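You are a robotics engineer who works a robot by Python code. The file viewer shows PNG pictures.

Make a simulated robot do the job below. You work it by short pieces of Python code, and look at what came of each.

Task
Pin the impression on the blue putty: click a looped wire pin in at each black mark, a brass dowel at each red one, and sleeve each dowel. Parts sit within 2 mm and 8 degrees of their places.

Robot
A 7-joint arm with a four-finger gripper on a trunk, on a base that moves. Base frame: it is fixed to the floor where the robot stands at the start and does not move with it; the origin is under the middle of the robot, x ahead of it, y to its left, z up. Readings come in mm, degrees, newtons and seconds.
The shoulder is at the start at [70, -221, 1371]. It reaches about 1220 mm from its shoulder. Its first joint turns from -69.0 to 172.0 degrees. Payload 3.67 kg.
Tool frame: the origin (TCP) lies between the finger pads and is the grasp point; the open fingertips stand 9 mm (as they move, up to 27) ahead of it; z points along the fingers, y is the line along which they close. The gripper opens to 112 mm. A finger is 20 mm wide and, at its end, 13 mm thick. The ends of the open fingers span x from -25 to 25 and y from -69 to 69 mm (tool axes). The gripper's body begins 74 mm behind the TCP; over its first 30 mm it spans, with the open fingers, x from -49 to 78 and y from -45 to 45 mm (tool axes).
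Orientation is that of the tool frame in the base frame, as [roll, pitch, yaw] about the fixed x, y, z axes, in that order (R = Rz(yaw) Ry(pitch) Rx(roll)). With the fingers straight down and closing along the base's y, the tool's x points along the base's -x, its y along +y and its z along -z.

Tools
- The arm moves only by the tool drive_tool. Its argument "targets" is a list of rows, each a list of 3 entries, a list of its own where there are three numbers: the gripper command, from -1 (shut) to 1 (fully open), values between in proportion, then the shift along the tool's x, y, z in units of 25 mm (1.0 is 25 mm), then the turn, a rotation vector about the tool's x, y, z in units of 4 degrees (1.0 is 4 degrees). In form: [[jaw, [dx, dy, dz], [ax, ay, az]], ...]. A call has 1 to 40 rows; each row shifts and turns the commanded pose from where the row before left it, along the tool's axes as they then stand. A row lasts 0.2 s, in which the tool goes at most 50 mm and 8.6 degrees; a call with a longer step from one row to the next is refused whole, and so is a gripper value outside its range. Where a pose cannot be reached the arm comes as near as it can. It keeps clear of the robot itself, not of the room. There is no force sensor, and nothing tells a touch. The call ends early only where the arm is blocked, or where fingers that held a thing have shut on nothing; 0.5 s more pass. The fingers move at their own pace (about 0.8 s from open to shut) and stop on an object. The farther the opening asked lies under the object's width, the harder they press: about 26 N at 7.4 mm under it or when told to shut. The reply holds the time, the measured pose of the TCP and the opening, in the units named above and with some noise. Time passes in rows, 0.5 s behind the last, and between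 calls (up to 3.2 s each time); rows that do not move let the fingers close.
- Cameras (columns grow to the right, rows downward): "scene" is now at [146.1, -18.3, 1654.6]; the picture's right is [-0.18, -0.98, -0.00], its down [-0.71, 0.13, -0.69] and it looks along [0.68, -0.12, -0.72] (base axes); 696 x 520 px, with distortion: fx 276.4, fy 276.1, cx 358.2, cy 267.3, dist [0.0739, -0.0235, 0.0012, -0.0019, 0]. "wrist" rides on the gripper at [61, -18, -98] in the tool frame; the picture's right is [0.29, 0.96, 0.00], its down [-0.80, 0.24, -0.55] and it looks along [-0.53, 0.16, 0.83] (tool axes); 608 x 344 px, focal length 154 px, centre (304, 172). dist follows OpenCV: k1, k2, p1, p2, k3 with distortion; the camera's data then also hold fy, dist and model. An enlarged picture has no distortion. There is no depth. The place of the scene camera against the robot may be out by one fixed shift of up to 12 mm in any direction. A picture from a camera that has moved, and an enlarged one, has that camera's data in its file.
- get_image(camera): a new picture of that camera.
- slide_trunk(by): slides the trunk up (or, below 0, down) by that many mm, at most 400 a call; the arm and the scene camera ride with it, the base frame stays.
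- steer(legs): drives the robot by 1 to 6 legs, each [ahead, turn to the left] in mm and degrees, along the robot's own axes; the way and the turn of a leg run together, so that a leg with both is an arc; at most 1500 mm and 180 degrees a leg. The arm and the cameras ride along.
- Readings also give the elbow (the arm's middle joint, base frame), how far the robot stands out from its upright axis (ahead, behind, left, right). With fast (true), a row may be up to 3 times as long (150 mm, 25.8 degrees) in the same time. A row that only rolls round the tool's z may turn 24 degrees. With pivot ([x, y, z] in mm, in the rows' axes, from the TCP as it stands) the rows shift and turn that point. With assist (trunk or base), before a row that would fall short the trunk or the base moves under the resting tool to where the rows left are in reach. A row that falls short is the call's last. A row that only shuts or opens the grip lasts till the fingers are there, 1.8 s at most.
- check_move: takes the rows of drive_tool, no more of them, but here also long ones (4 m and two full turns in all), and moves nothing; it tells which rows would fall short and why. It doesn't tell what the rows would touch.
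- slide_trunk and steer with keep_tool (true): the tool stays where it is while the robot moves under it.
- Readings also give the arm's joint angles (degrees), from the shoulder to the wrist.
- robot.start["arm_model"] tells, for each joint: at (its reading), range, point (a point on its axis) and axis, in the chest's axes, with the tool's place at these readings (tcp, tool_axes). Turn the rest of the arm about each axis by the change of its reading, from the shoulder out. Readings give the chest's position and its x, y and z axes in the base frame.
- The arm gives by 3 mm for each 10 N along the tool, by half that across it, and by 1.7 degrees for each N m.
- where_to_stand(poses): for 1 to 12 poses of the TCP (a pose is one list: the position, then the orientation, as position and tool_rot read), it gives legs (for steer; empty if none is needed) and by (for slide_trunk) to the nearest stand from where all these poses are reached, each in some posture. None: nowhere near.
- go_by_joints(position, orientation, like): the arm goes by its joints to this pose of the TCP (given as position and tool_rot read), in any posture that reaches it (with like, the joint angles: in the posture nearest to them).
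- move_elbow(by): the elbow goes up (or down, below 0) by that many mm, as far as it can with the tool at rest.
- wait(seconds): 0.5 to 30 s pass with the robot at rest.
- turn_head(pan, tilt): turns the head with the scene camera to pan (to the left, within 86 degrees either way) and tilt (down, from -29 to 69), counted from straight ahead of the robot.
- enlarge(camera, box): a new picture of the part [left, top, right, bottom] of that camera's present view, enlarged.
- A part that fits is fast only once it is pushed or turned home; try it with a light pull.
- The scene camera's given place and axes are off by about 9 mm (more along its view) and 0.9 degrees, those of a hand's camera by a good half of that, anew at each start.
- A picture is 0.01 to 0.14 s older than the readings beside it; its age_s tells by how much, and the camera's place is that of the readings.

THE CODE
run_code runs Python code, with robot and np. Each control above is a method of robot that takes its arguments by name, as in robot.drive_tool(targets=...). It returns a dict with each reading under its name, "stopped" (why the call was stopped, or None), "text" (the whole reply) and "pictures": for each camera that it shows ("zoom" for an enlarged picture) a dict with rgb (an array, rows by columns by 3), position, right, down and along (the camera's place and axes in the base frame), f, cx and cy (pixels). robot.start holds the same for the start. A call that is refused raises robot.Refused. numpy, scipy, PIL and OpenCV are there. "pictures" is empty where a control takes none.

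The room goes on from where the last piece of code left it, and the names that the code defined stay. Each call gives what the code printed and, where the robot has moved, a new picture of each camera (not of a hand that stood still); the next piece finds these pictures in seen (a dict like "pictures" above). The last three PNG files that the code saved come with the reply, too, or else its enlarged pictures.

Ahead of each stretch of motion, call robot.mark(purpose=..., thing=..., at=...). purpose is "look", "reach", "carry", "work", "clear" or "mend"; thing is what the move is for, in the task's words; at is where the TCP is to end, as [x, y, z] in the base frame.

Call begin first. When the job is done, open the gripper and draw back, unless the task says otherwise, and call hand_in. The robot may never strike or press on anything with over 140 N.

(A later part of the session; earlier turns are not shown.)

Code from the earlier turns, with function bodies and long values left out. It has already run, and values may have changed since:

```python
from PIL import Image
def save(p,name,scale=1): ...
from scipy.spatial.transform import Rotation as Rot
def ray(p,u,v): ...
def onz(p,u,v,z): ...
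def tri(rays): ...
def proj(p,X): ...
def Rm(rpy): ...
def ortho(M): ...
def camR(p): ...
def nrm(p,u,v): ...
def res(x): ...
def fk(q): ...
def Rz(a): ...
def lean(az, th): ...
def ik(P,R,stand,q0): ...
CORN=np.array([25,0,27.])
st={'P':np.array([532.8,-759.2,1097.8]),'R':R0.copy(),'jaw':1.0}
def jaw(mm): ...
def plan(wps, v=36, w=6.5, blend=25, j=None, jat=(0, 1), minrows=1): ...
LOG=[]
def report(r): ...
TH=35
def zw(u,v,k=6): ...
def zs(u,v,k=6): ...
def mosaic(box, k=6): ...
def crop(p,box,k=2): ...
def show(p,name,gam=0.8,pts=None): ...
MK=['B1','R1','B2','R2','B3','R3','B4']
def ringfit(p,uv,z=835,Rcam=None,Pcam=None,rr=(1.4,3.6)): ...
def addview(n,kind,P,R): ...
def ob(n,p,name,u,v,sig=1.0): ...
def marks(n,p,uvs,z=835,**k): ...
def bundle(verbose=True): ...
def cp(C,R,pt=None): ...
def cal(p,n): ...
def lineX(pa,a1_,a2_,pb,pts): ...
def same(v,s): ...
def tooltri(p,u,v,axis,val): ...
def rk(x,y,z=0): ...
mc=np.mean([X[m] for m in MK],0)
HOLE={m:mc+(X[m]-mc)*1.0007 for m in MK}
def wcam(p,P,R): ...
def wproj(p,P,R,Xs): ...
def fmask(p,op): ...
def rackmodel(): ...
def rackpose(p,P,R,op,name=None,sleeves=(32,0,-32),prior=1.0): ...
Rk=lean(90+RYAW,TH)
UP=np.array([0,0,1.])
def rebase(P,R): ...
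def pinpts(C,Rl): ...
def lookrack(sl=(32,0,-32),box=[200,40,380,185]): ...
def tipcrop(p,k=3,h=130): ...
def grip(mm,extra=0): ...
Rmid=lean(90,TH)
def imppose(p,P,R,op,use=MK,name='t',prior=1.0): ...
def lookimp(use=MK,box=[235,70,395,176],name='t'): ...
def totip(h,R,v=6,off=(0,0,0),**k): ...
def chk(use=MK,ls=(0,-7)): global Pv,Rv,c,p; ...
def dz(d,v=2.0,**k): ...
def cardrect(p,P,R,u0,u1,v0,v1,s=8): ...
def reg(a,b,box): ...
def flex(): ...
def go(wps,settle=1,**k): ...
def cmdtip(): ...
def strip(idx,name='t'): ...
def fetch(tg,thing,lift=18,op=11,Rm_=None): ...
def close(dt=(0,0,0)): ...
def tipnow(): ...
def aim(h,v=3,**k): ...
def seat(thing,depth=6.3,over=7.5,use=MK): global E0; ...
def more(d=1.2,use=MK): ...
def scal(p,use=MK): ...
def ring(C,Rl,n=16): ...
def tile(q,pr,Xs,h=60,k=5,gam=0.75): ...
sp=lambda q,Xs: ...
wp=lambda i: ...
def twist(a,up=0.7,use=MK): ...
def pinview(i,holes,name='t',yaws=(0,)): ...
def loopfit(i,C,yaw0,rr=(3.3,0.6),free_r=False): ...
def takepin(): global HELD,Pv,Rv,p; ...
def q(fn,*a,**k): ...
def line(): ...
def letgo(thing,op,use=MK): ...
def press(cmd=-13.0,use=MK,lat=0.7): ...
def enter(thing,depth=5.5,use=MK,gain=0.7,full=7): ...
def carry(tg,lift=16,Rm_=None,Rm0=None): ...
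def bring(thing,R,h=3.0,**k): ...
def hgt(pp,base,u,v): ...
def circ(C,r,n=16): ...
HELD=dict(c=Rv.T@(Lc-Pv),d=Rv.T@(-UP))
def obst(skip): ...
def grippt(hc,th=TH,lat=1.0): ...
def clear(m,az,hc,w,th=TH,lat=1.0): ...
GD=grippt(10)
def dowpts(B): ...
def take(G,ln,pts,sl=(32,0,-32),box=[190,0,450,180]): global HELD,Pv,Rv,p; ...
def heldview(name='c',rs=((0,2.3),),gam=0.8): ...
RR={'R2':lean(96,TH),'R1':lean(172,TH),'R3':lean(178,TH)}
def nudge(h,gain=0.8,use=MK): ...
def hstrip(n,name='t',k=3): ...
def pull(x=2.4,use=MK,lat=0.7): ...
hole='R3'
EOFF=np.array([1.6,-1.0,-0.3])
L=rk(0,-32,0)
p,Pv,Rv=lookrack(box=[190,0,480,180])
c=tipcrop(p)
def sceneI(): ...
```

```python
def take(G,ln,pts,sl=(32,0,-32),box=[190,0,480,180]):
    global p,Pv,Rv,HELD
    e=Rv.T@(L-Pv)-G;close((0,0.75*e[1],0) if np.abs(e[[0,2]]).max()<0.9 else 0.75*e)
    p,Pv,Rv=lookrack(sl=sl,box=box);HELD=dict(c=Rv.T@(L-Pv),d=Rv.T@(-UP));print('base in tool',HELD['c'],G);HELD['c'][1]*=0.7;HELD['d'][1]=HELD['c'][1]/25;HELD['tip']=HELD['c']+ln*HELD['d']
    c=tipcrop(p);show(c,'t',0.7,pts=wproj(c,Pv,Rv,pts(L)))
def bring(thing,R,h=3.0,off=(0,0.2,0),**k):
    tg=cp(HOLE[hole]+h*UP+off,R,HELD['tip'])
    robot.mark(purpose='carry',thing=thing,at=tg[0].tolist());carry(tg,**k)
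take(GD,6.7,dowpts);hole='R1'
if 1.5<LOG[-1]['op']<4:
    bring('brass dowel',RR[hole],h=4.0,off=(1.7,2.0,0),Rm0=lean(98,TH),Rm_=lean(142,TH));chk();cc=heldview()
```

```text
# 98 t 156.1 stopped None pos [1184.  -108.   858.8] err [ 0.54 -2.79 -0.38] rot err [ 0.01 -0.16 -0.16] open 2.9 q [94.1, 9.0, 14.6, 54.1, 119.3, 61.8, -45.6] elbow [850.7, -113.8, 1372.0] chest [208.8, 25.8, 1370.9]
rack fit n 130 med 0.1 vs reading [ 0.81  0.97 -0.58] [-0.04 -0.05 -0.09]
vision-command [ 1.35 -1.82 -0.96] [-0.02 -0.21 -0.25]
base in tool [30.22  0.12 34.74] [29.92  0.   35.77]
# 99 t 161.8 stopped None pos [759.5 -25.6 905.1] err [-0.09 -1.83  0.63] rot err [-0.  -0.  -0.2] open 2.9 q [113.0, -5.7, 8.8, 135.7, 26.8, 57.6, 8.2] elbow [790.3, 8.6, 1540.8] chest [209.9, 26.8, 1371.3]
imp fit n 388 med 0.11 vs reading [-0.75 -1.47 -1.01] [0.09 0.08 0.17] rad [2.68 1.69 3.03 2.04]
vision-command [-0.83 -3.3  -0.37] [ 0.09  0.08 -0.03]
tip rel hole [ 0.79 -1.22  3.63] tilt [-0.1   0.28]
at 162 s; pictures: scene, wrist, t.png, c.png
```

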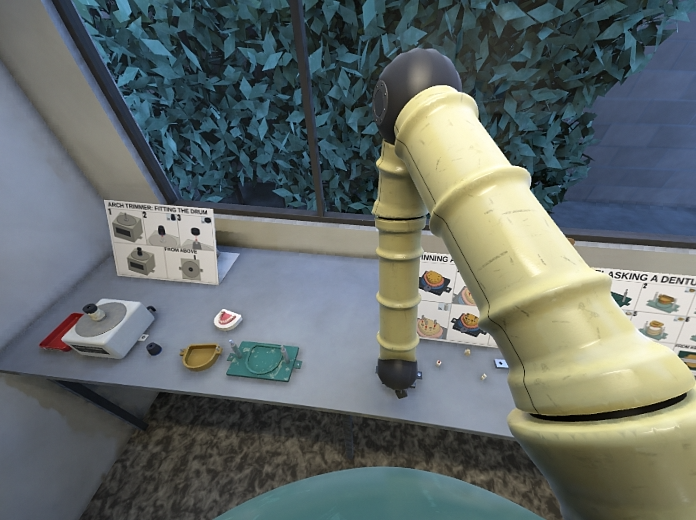

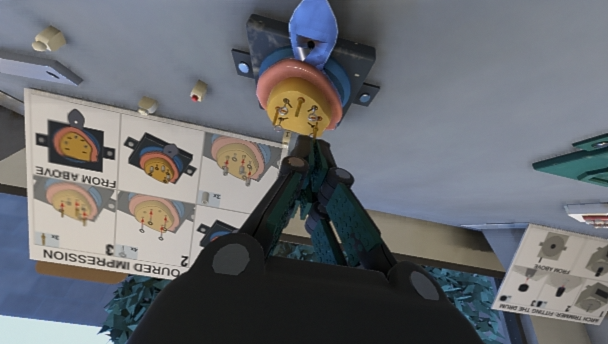

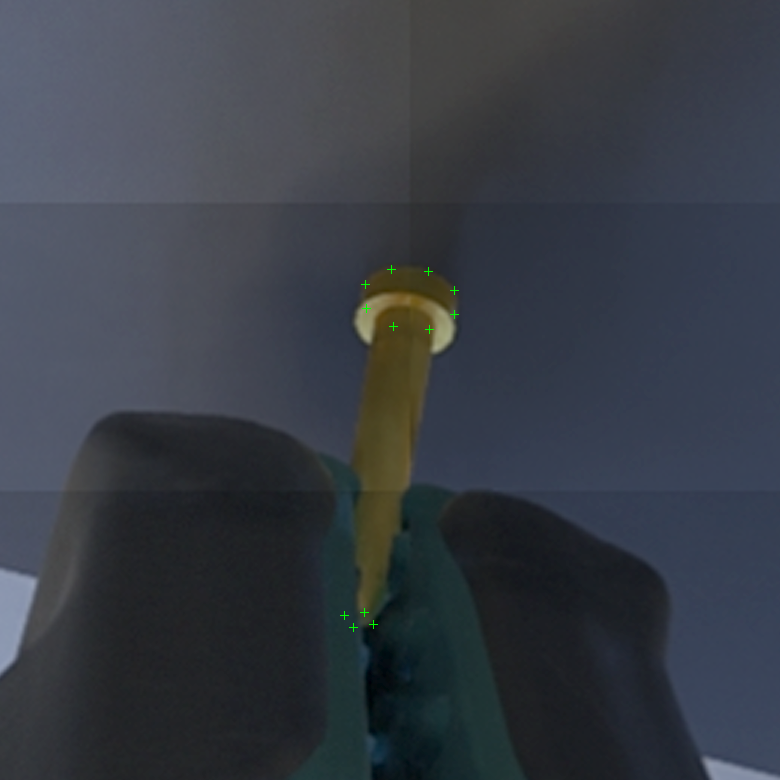

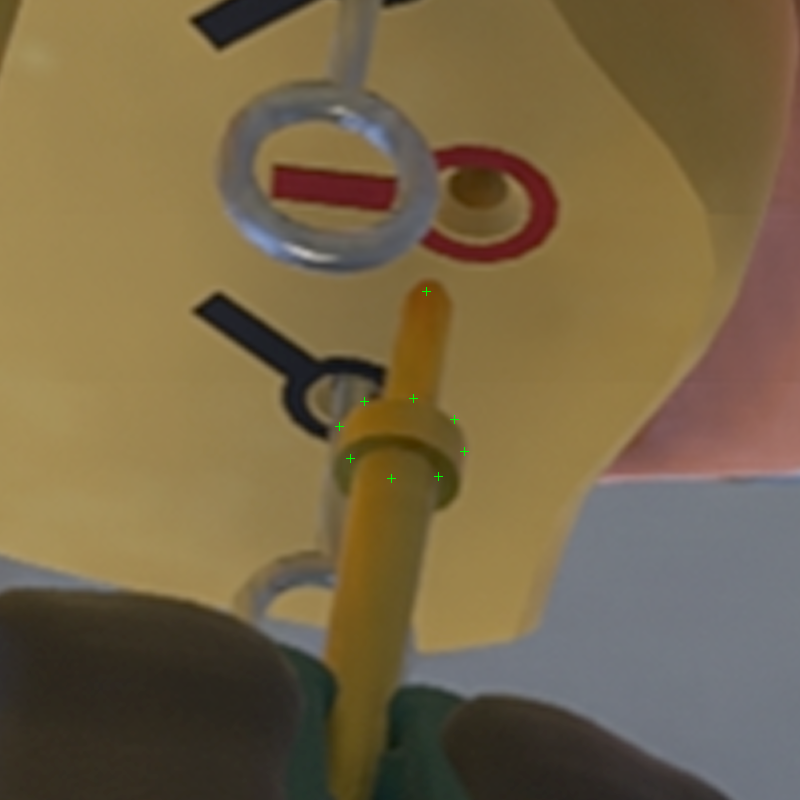

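```python
nudge(0.8,gain=0.8)
if np.abs(tipnow()[:2]).max()<0.75 and enter('brass dowel',depth=5.0,gain=0.8):
    press(-12.0,lat=0.3)
hstrip(4,k=4)
```

```text
100 cmd [1.07 2.97 1.17] tip [-0.59  0.23  0.88] lag -0.28 open 2.9 stop None
101 cmd [ 1.54  2.79 -5.  ] tip [-0.48  0.59 -2.64] lag 2.35 open 2.9 stop None
at 165 s; pictures: scene, wrist, c.png, t.png
```

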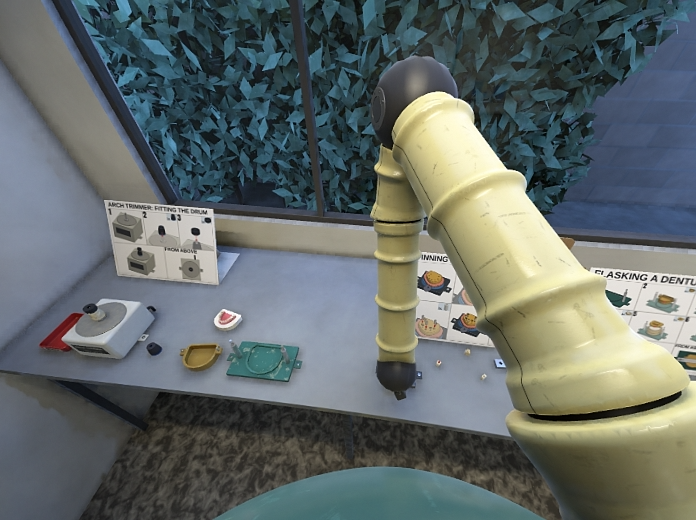

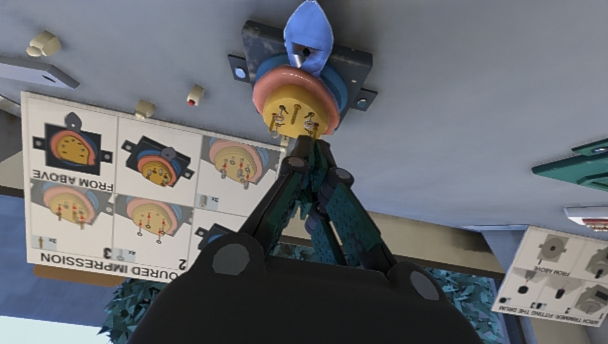

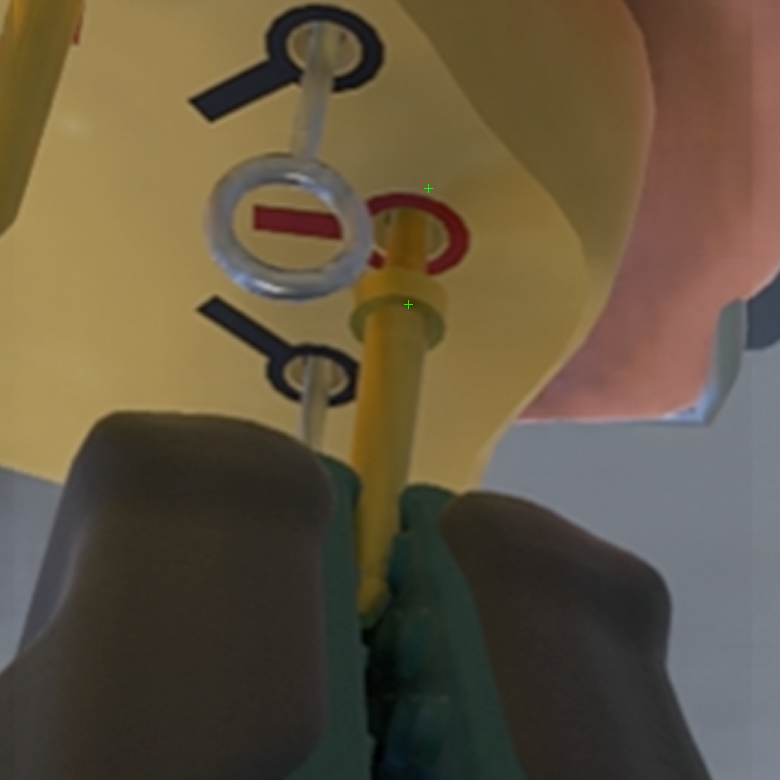

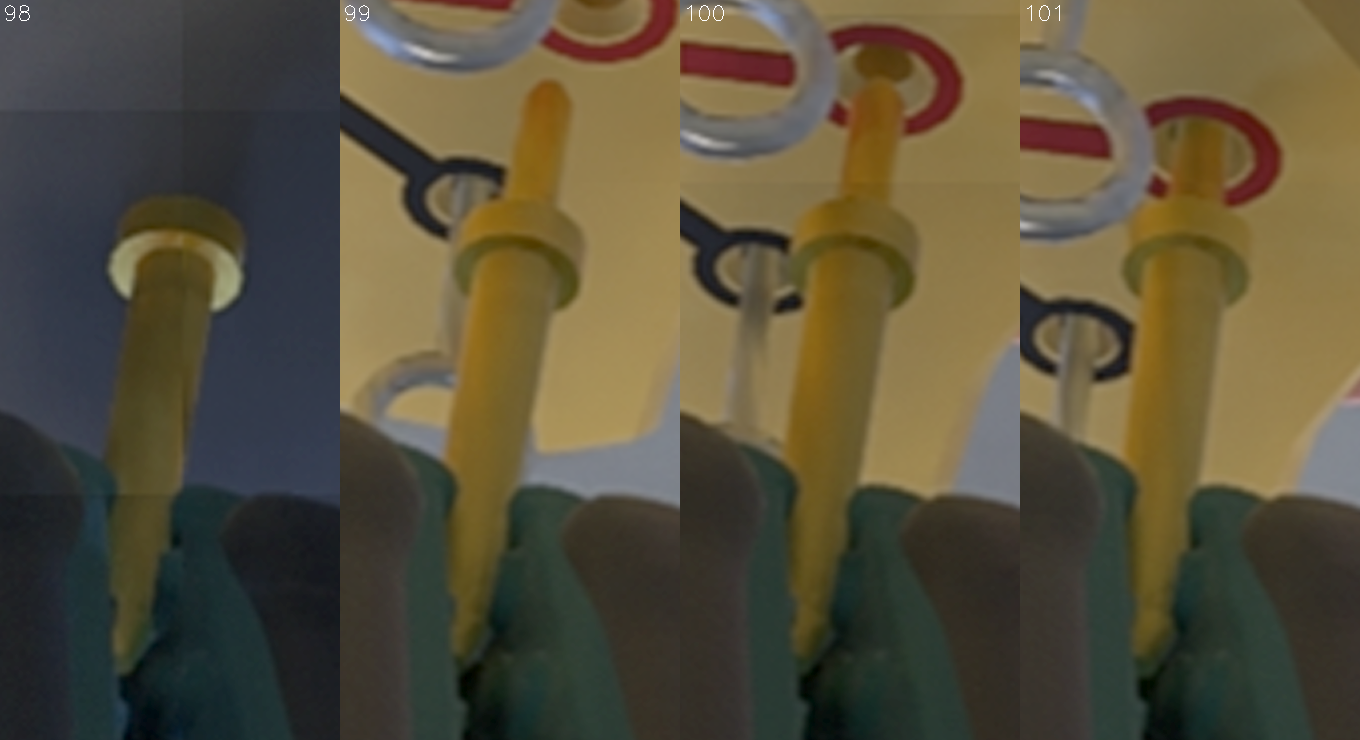

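```python
q(go,[(st['P']+[0.35,-0.65,-3.0],st['R'])],v=1.6,settle=1);q(chk);line()
if tipnow()[2]<-4.5: press(-12.5,lat=0.3)
hstrip(3,k=4)
```

```text
102 cmd [ 1.89  2.14 -8.  ] tip [-0.5   0.47 -6.01] lag 2.0 open 2.9 stop None
103 cmd [  2.48   1.82 -12.5 ] tip [-0.8   0.28 -8.85] lag 3.64 open 2.9 stop None
at 166 s; pictures: scene, wrist, c.png, t.png
```

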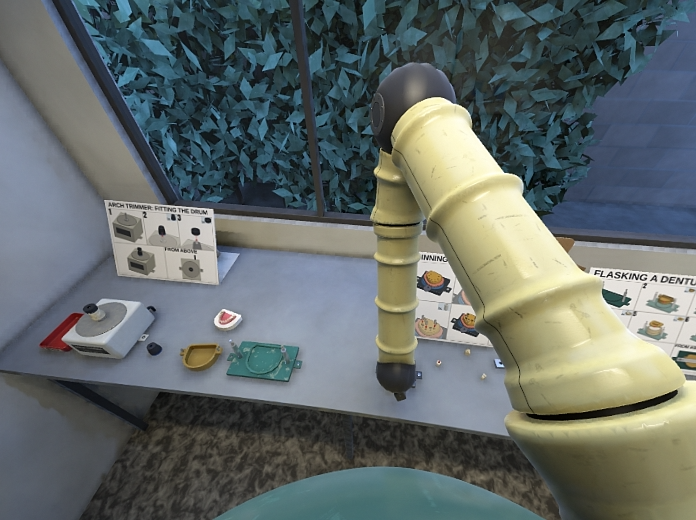

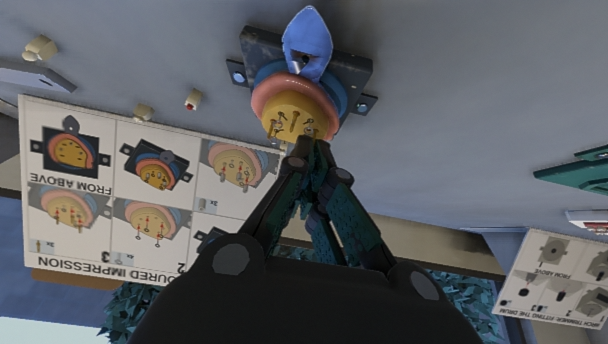

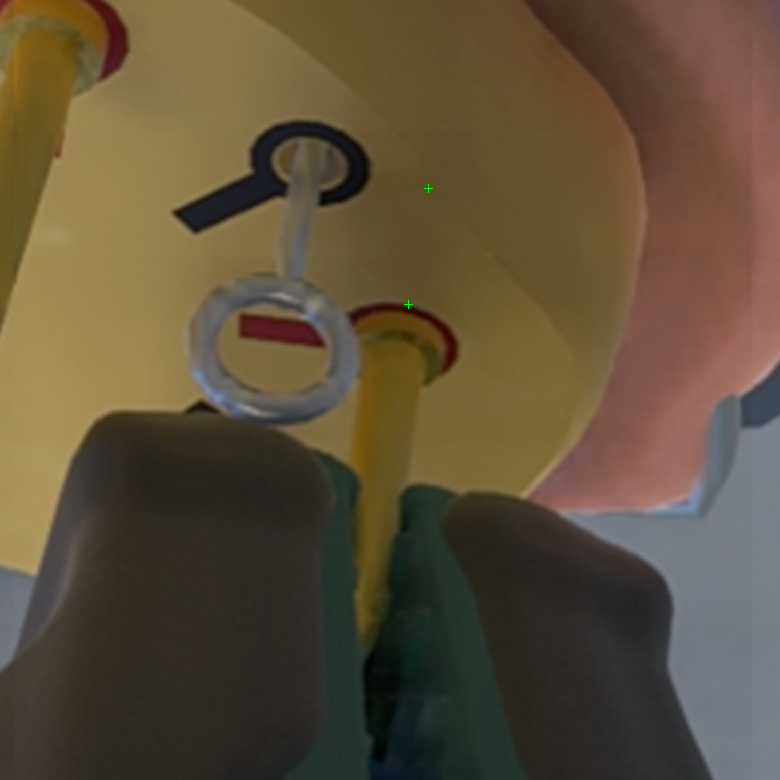

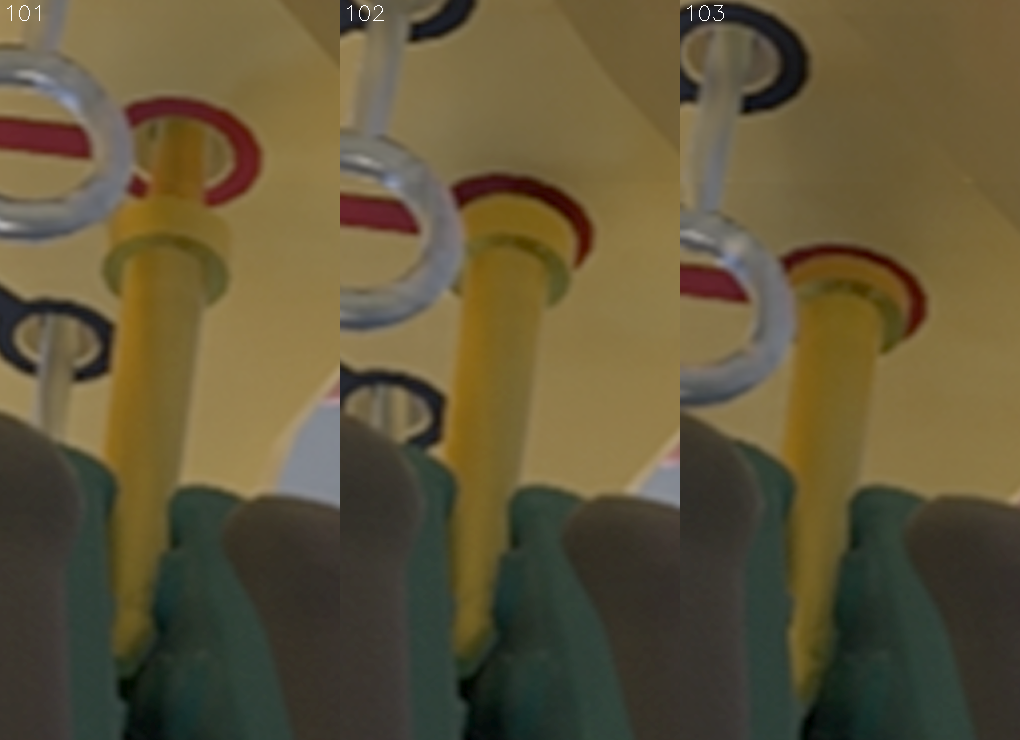

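```python
pull(2.0,lat=0.3);letgo('brass dowel',8)
hstrip(3,k=4);Image.fromarray(np.hstack([tile(p,wp(len(LOG)-1),dowpts(HOLE[h]),75,3.4) for h in('R1','R2','R3')])).save('c.png')
```

```text
104 cmd [ 2.19  1.86 -6.85] tip [-0.9  -0.04 -8.75] lag -1.93 open 2.9 stop None
  rose 0.09
105 cmd [ 2.19  1.86 -6.85] tip [ 0.73 -1.61 -7.83] lag -0.97 open 8.0 stop None
  sprang 0.92
at 168 s; pictures: scene, wrist, t.png, c.png
```

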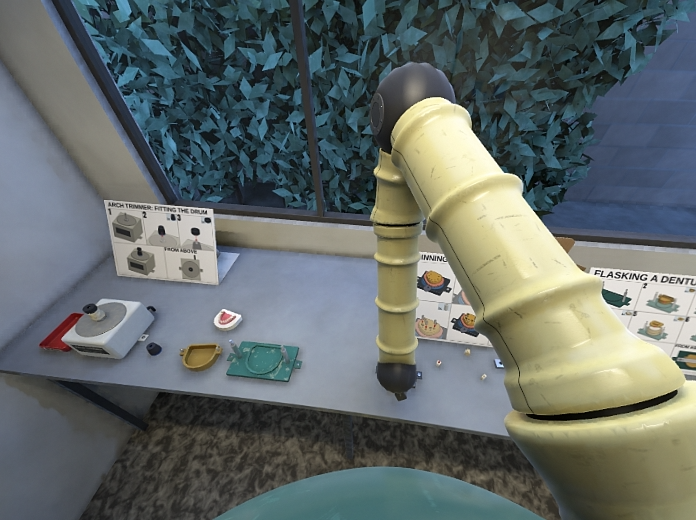

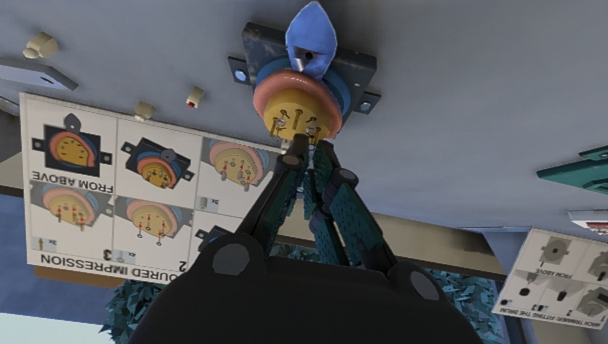

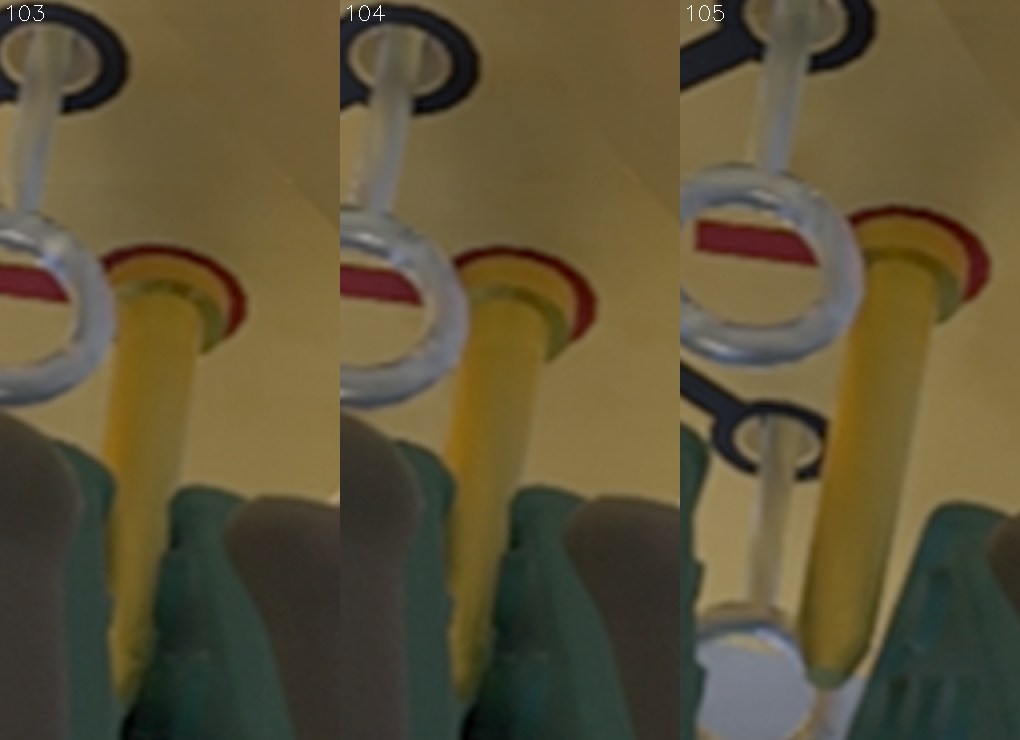

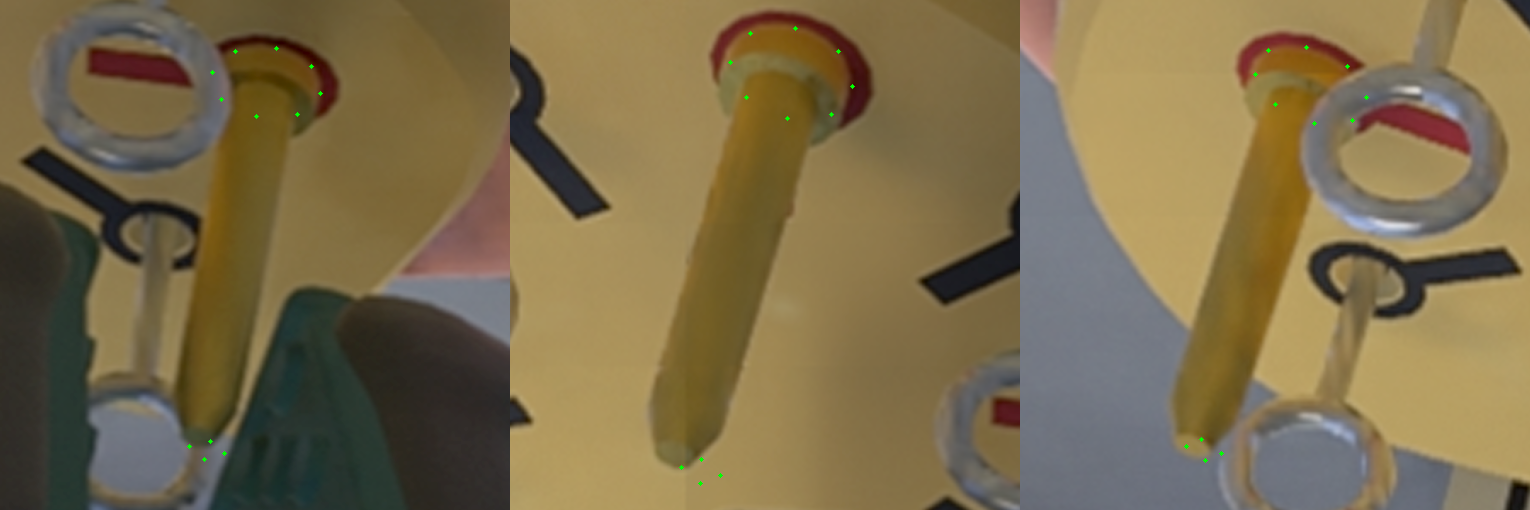

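```python
def tileray(i,Xs,h,k,u,v):
    l=LOG[i];uu=wproj(l['p'],l['Pv'],l['Rv'],Xs);m=((uu.min(0)+uu.max(0))/2).round()
    return ray(wcam(l['p'],l['Pv'],l['Rv']),m[0]-h+u/k,m[1]-h+v/k)
RAYS={'R2':[tileray(88,dowpts(HOLE['R2']),70,6,300,776),tileray(96,dowpts(HOLE['R2']),70,5,270,635),tileray(105,dowpts(HOLE['R2']),75,3.4,163,453)],
      'R3':[tileray(96,dowpts(HOLE['R3']),70,5,265,620),tileray(105,dowpts(HOLE['R3']),75,3.4,174,446)],
      'R1':[tileray(105,dowpts(HOLE['R1']),75,3.4,201,438)]}
for m in('R2','R3'): T,e=tri(RAYS[m]);print(m,T-HOLE[m],np.round(e,2))
def fetch(tg,thing,lift=18,op=11,Rm_=None,side=(0,0,0)):
    P,R=st['P'].copy(),st['R'].copy();side=np.array(side,float);C=P+R@CORN+side
    robot.mark(purpose='reach',thing=thing,at=tg[0].tolist())
    r1=[[st['jaw'],(R.T@d/25).tolist(),[0,0,0]] for d in(2*UP+side,6*UP,(lift-8)*UP)]
    rebase(P+lift*UP+side,R);T=(tg[0]-EOFF,tg[1]);Ct=T[0]+T[1]@CORN
    w=[cp((C[0]+4,C[1]+2,C[2]+lift+14),R),cp((880,15,905),Rmid if Rm_ is None else Rm_),cp((1085,15,890),Rmid)]
    if Ct[1]<-45: w.append(cp((max(Ct[0]-25,1150),-15,880),T[1]))
    w+=[cp((Ct[0],Ct[1]+3,858),T[1]),(T[0]+16*UP,T[1])]
    r2,P2,R2,path=plan(w,v=42,blend=24,j=jaw(op) if abs(jaw(op)-st['jaw'])>3/56 else None,jat=(0.2,1))
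    r3=[[r2[-1][0],(R2.T@UP*d/25).tolist(),[0,0,0]] for d in(-7,-5,-3,-1,0)]
    r=robot.drive_tool(targets=r1+r2+r3);rebase(*T);st['jaw']=r2[-1][0];report(r)
    if r['stopped']: print(r['text'])
GS=grippt(7.7,lat=0.8);EOFF=np.array([1.4,-1.0,-0.6])
def slvpts(B): return np.vstack([circ(B,3,8),circ(B+13*UP,3,8)])
L=rk(-30,32,0);fetch(cp(L,Rk,GS),'sleeve',lift=20,op=14,Rm_=lean(142,TH),side=(-0.3,1.2,0))
p,Pv,Rv=lookrack(box=[220,10,460,180]);print('base in tool',Rv.T@(L-Pv),GS)
c=tipcrop(p);show(c,'t',0.7,pts=wproj(c,Pv,Rv,slvpts(L)))
sI7=sceneI();u0=proj(sI7,mc+8*UP).round();sc7=crop(sI7,[u0[0]-140,u0[1]-115,u0[0]+140,u0[1]+115],4);show(sc7,'s')
```

```text
R2 [-0.52 -1.01 17.88] [0.05 0.05 0.01]
R3 [ 0.27 -0.47 17.69] [0.06 0.06]
# 106 t 173.1 stopped None pos [1149.   -43.9  858.7] err [-0.42 -0.32  1.52] rot err [-0.09 -0.17  0.24] open 13.9 q [95.6, 5.2, 15.6, 58.7, 119.1, 62.6, -39.9] elbow [845.1, -78.9, 1386.2] chest [210.5, 26.5, 1369.6]
rack fit n 115 med 0.03 vs reading [ 1.04  0.53 -1.79] [ 0.01 -0.06 -0.1 ]
vision-command [ 0.62  0.21 -0.26] [-0.08 -0.23  0.15]
base in tool [27.98  0.53 34.72] [28.76  0.   33.77]
scene shift [-0.89 -1.56] [0.14 0.1 ]
at 173 s; pictures: scene, wrist, t.png, s.png
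```

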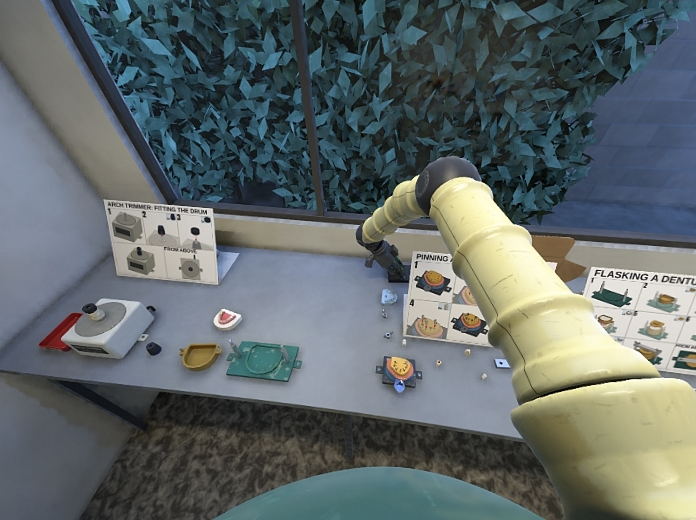

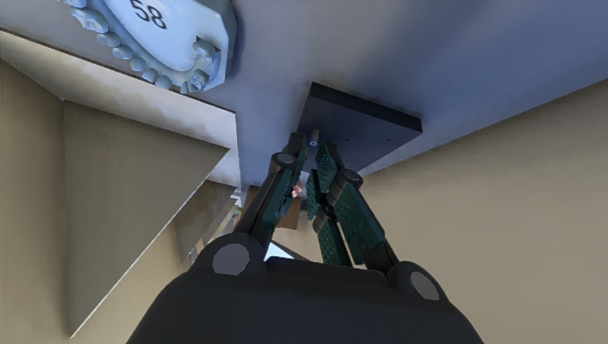

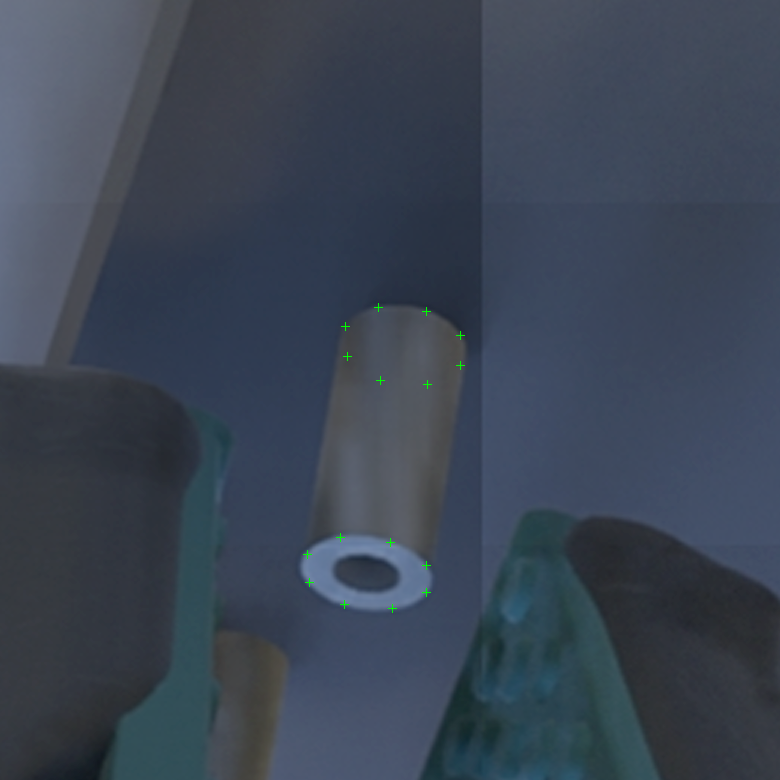

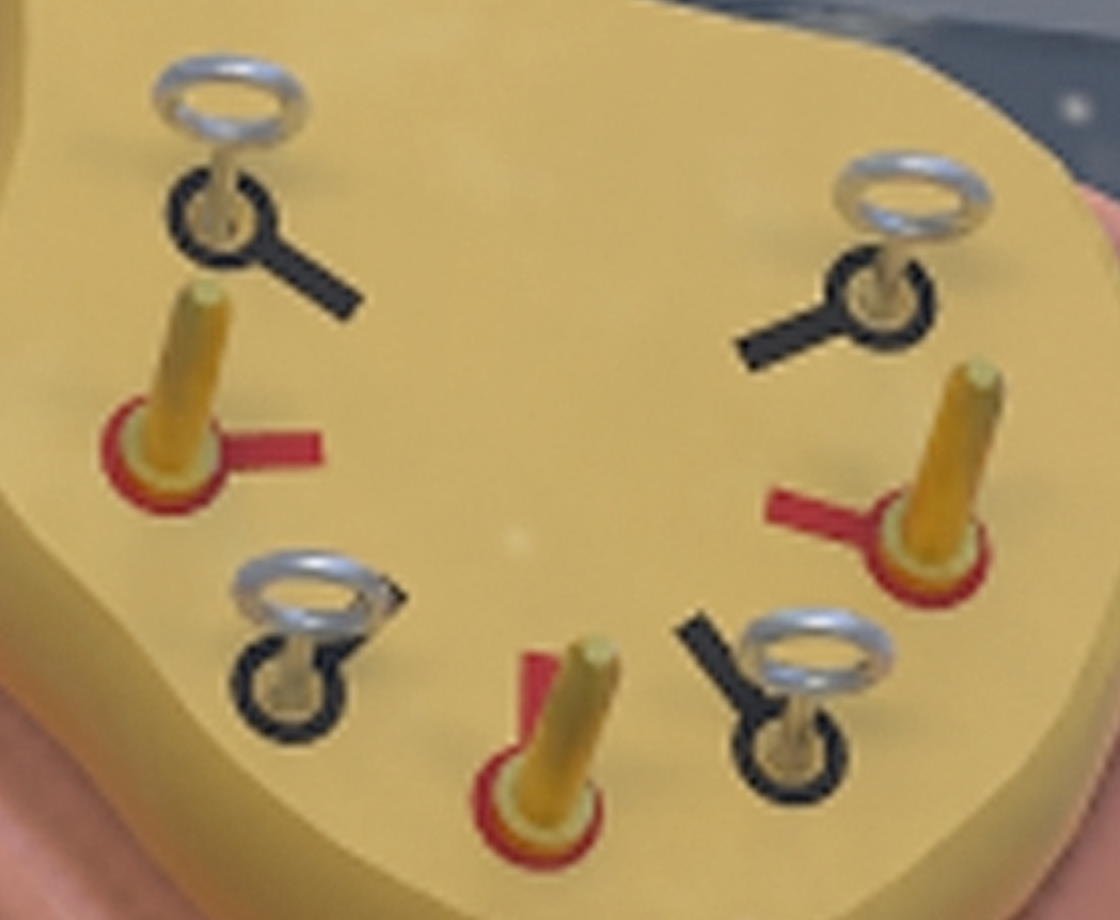

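```python
TOP={};AXD={}
for m,uv in dict(R1=(205,294),R2=(596,652),R3=(980,376)).items():
    T,e=tri(RAYS[m]+[ray(sc7,*uv)]);TOP[m]=T;a=T-(HOLE[m]-3*UP);AXD[m]=a/a[2];print(m,T-HOLE[m],np.round(e,2),'lean',np.degrees(np.hypot(*AXD[m][:2])).round(1))
def rel(Xp): d=Xp-TOP[hole];return np.r_[d[:2]-AXD[hole][:2]*d[2],d[2]]
def tipnow(): return rel(Pv+Rv@HELD['tip'])
def cmdtip(): return rel(st['P']+st['R']@HELD['tip'])
def alignR(R):
    d=R@HELD['d'];a=-AXD[hole]/np.linalg.norm(AXD[hole]);return Rot.from_rotvec(np.cross(d/np.linalg.norm(d),a)).as_matrix()@R
take(GS,0,slvpts,sl=(0,-32),box=[220,10,460,180]);HELD['d'][1]=0;hole='R2'
if 4<LOG[-1]['op']<7.5:
    bring('sleeve',alignR(RR[hole]),h=0,off=TOP[hole]-HOLE[hole]+5.0*AXD[hole]+[-0.3,0.3,0]);q(chk);line();cc=heldview(rs=((0,3),(-13,3)))
```

```text
R1 [-0.75 -0.34 17.98] [0.01 0.01] lean 2.2
R2 [-0.59 -0.97 17.89] [0.04 0.11 0.04 0.14] lean 3.1
R3 [-0.01 -0.45 17.84] [0.07 0.09 0.04] lean 1.2
# 107 t 174.0 stopped None pos [1149.8  -44.1  856.5] err [-0.08  0.34 -0.43] rot err [-0.09 -0.17  0.24] open 6.1 q [95.5, 5.3, 15.6, 58.5, 119.0, 62.5, -40.0] elbow [844.6, -73.1, 1383.0] chest [210.4, 26.6, 1369.6]
rack fit n 97 med 0.15 vs reading [ 1.95 -0.92 -1.82] [ 0.26 -0.07 -0.06]
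vision-command [ 1.87 -0.58 -2.24] [ 0.17 -0.24  0.19]
base in tool [28.   -1.06 32.  ] [28.76  0.   33.77]
# 108 t 178.9 stopped None pos [736.7 -50.5 913.9] err [ 0.57 -0.77  1.02] rot err [ 0.05 -0.14  0.12] open 6.1 q [117.7, -8.3, 12.0, 125.4, 95.6, 37.5, 19.5] elbow [768.9, 28.1, 1577.8] chest [210.2, 26.6, 1369.7]
108 cmd [-0.3  0.3  5. ] tip [-1.28 -1.78  5.05] lag 0.04 open 6.1 stop None
at 179 s; pictures: scene, wrist, t.png, c.png
```

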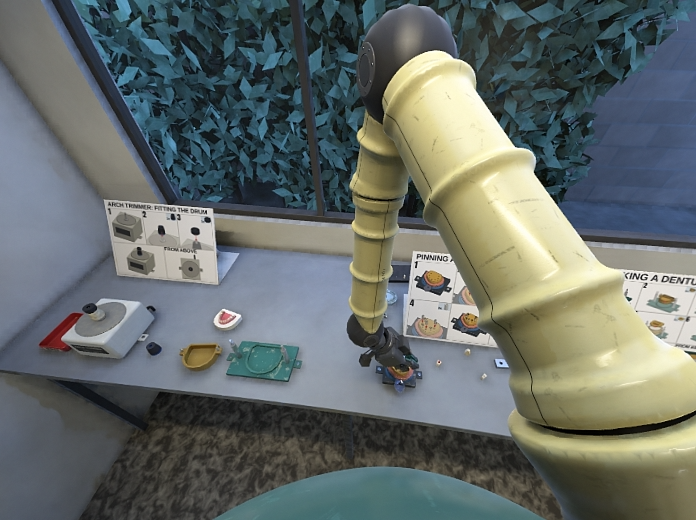

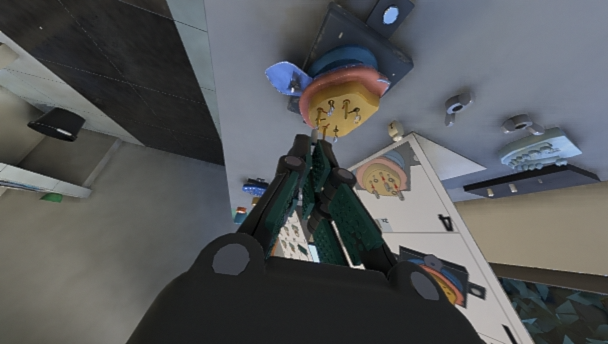

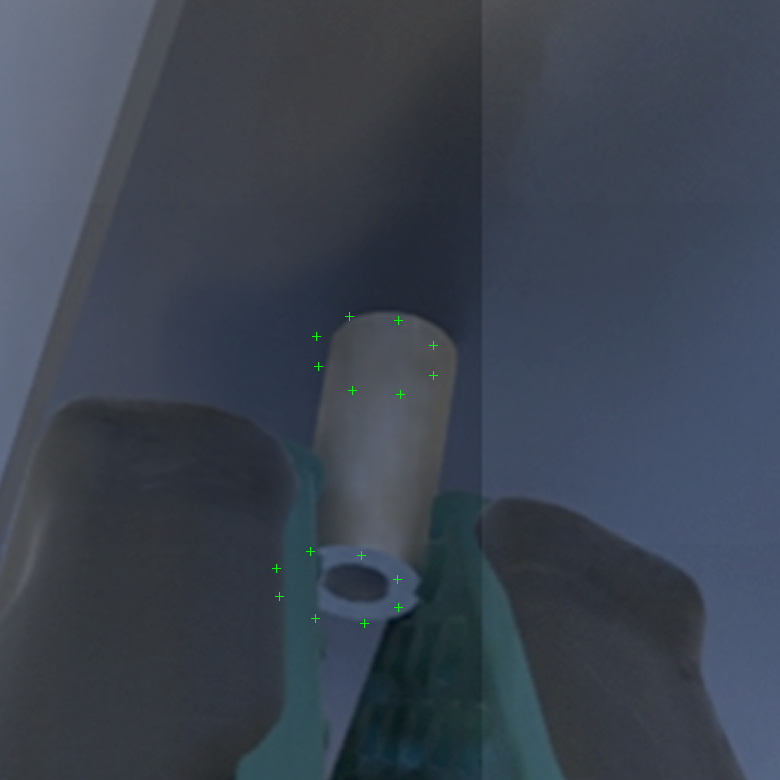

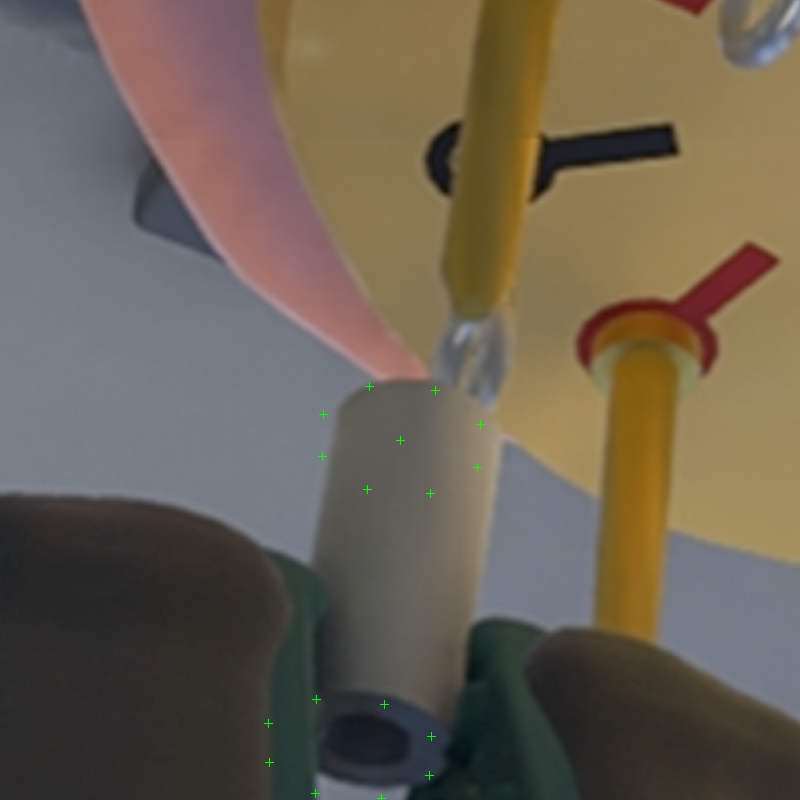

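```python
l=LOG[107];Pg=LOG[106]['Pv']+l['P']-LOG[106]['P']
Pa,Ra=rackpose(l['p'],Pg,LOG[106]['Rv'],l['op'],'t',sleeves=())
print(Ra.T@(rk(-30,32,0)-Pa))
c_=tipcrop(l['p']);show(c_,'c',0.7,pts=wproj(c_,Pa,Ra,slvpts(rk(-30,32,0))))
```

```text
rack fit n 97 med 0.18 vs reading [ 1.24 -0.76 -1.97] [ 0.23 -0.    0.03]
[28.   -1.06 32.01]
at 179 s; pictures: t.png, c.png
```

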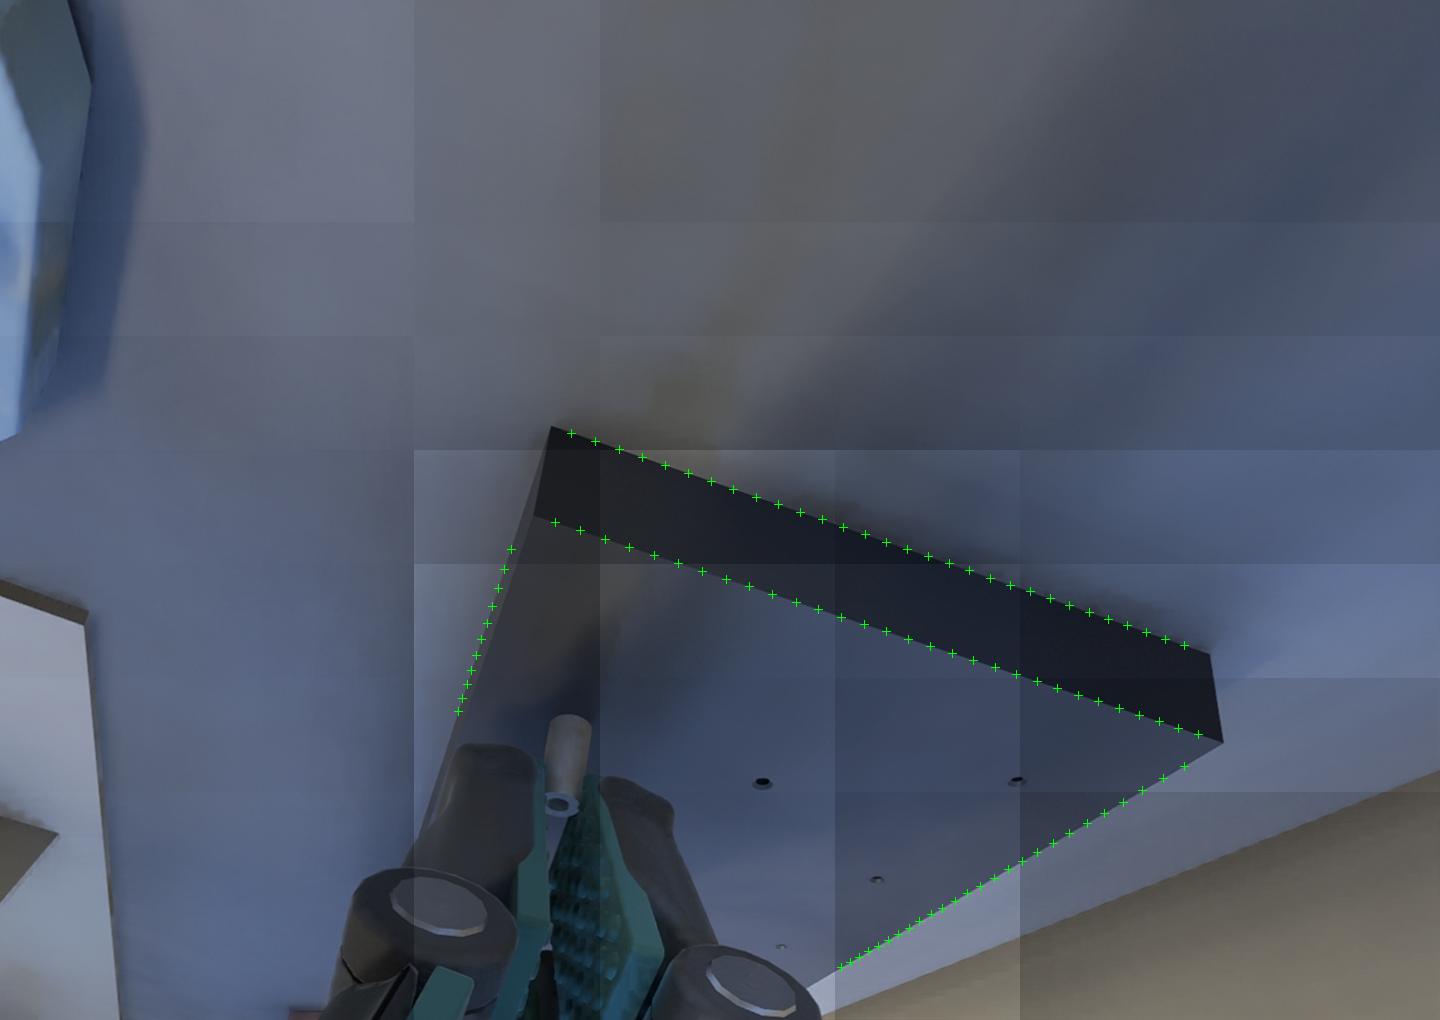

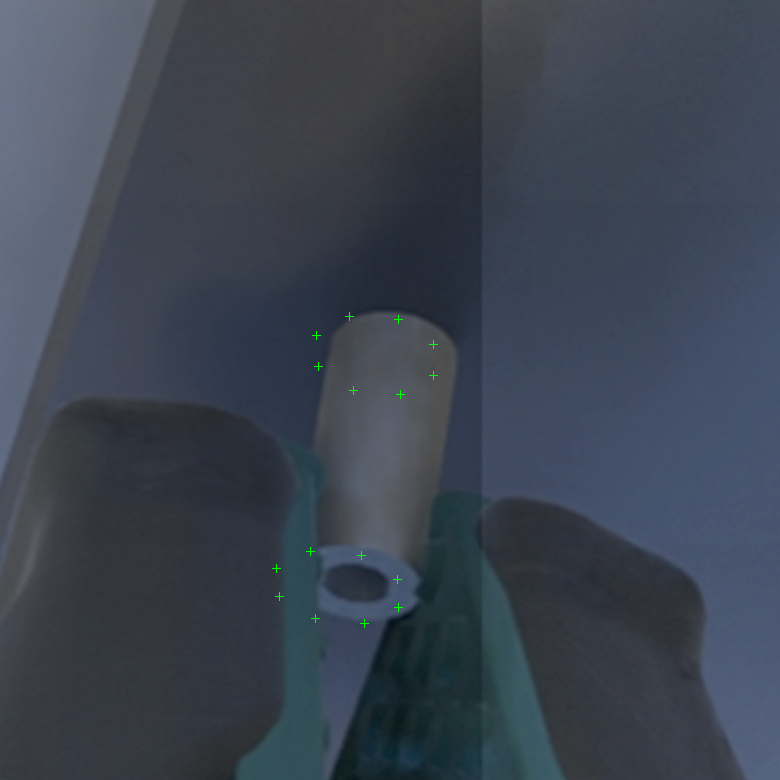

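```python
RE=[e for e in rackmodel()[:-40]]
a_,b_=rk(-45,-65,-13.9),rk(-45,65,-13.9)
RE+=[(a_+(b_-a_)*t,(b_-a_)/130,-1) for t in np.linspace(0.3,0.98,50)]
Pa,Ra=rackpose(l['p'],l['Pm'],l['Rm'],l['op'],None,sleeves=());l.update(Pv=Pa,Rv=Ra)
HELD=dict(c=Ra.T@(rk(-30,32,0)-Pa),d=Ra.T@(-UP));HELD['tip']=HELD['c'].copy();print(HELD)
c_=tipcrop(l['p']);show(c_,'t',0.7,pts=wproj(c_,Pa,Ra,slvpts(rk(-30,32,0))))
def slvview(name='c'):
    u=wproj(p,np.zeros(3),np.eye(3),HELD['c'])[0].round();c_=crop(p,[u[0]-80,u[1]-70,u[0]+80,u[1]+100],5)
    d=HELD['d'];e1=np.cross(d,[0,1,0]);e1/=np.linalg.norm(e1);e2=np.cross(d,e1);a=np.radians(np.arange(0,360,30))
    Y=np.vstack([HELD['c']+l_*d+r_*(np.outer(np.cos(a),e1)+np.outer(np.sin(a),e2)) for l_,r_ in((0,3),(-13,3),(-13,1.55))])
    show(c_,name,0.7,pts=np.vstack([wproj(c_,np.zeros(3),np.eye(3),Y),wproj(c_,Pv,Rv,circ(TOP[hole],0.7,4))]))
slvview();line();print('tilt vs dowel',np.degrees((Rv@HELD['d']+AXD[hole])[:2]))
```

```text
rack fit n 118 med 0.02 vs reading [ 0.71 -0.05 -0.78] [-0.01 -0.04 -0.11]
{'c': array([27.97,  0.13, 33.28]), 'd': array([ 0.58, -0.  ,  0.82]), 'tip': array([27.97,  0.13, 33.28])}
108 cmd [ 0.65 -0.36  3.97] tip [-0.33 -2.43  4.02] lag 0.04 open 6.1 stop None
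tilt vs dowel [-0.16  0.32]
at 179 s; pictures: t.png, c.png
```

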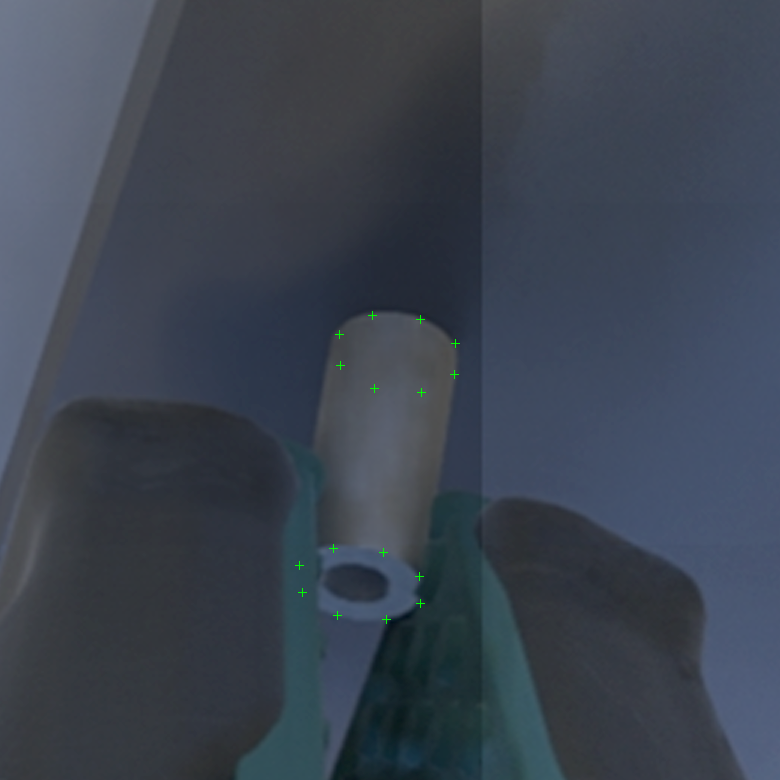

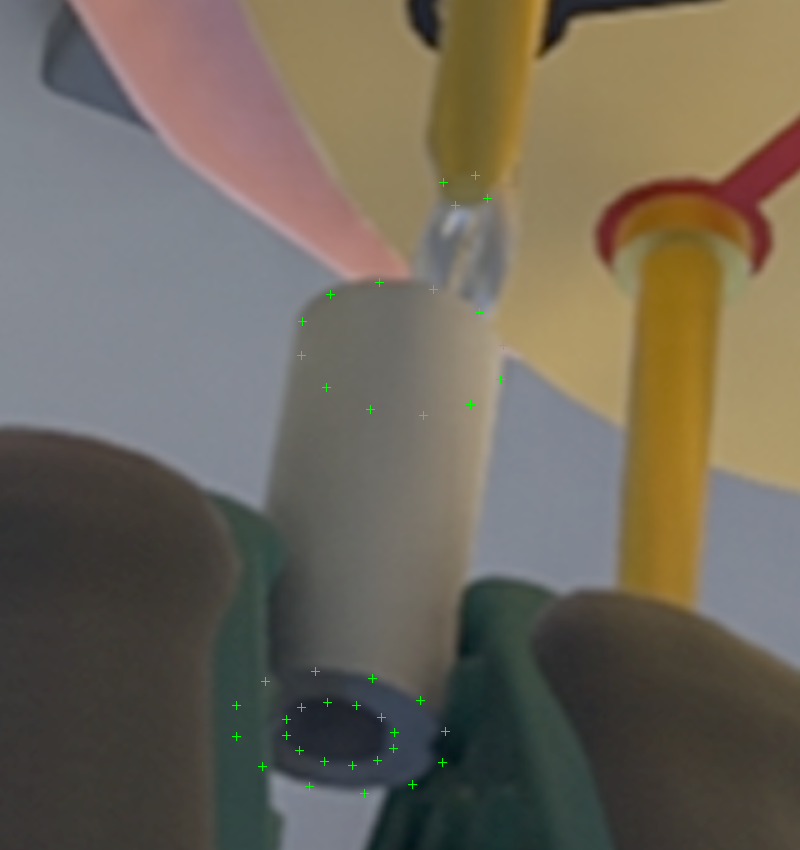

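```python
def axmove(lat,dzz,**k): q(go,[(st['P']+np.r_[lat,0]+dzz*AXD[hole],st['R'])],**k);q(chk);line()
def nudgeS(h,gain=0.8): t=tipnow();axmove(-gain*t[:2],h-t[2],v=1.2,settle=2)
nudgeS(1.8);slvview()
```

```text
109 cmd [0.91 1.59 1.75] tip [0.24 0.24 1.58] lag -0.17 open 6.1 stop None
at 181 s; pictures: scene, wrist, c.png
```

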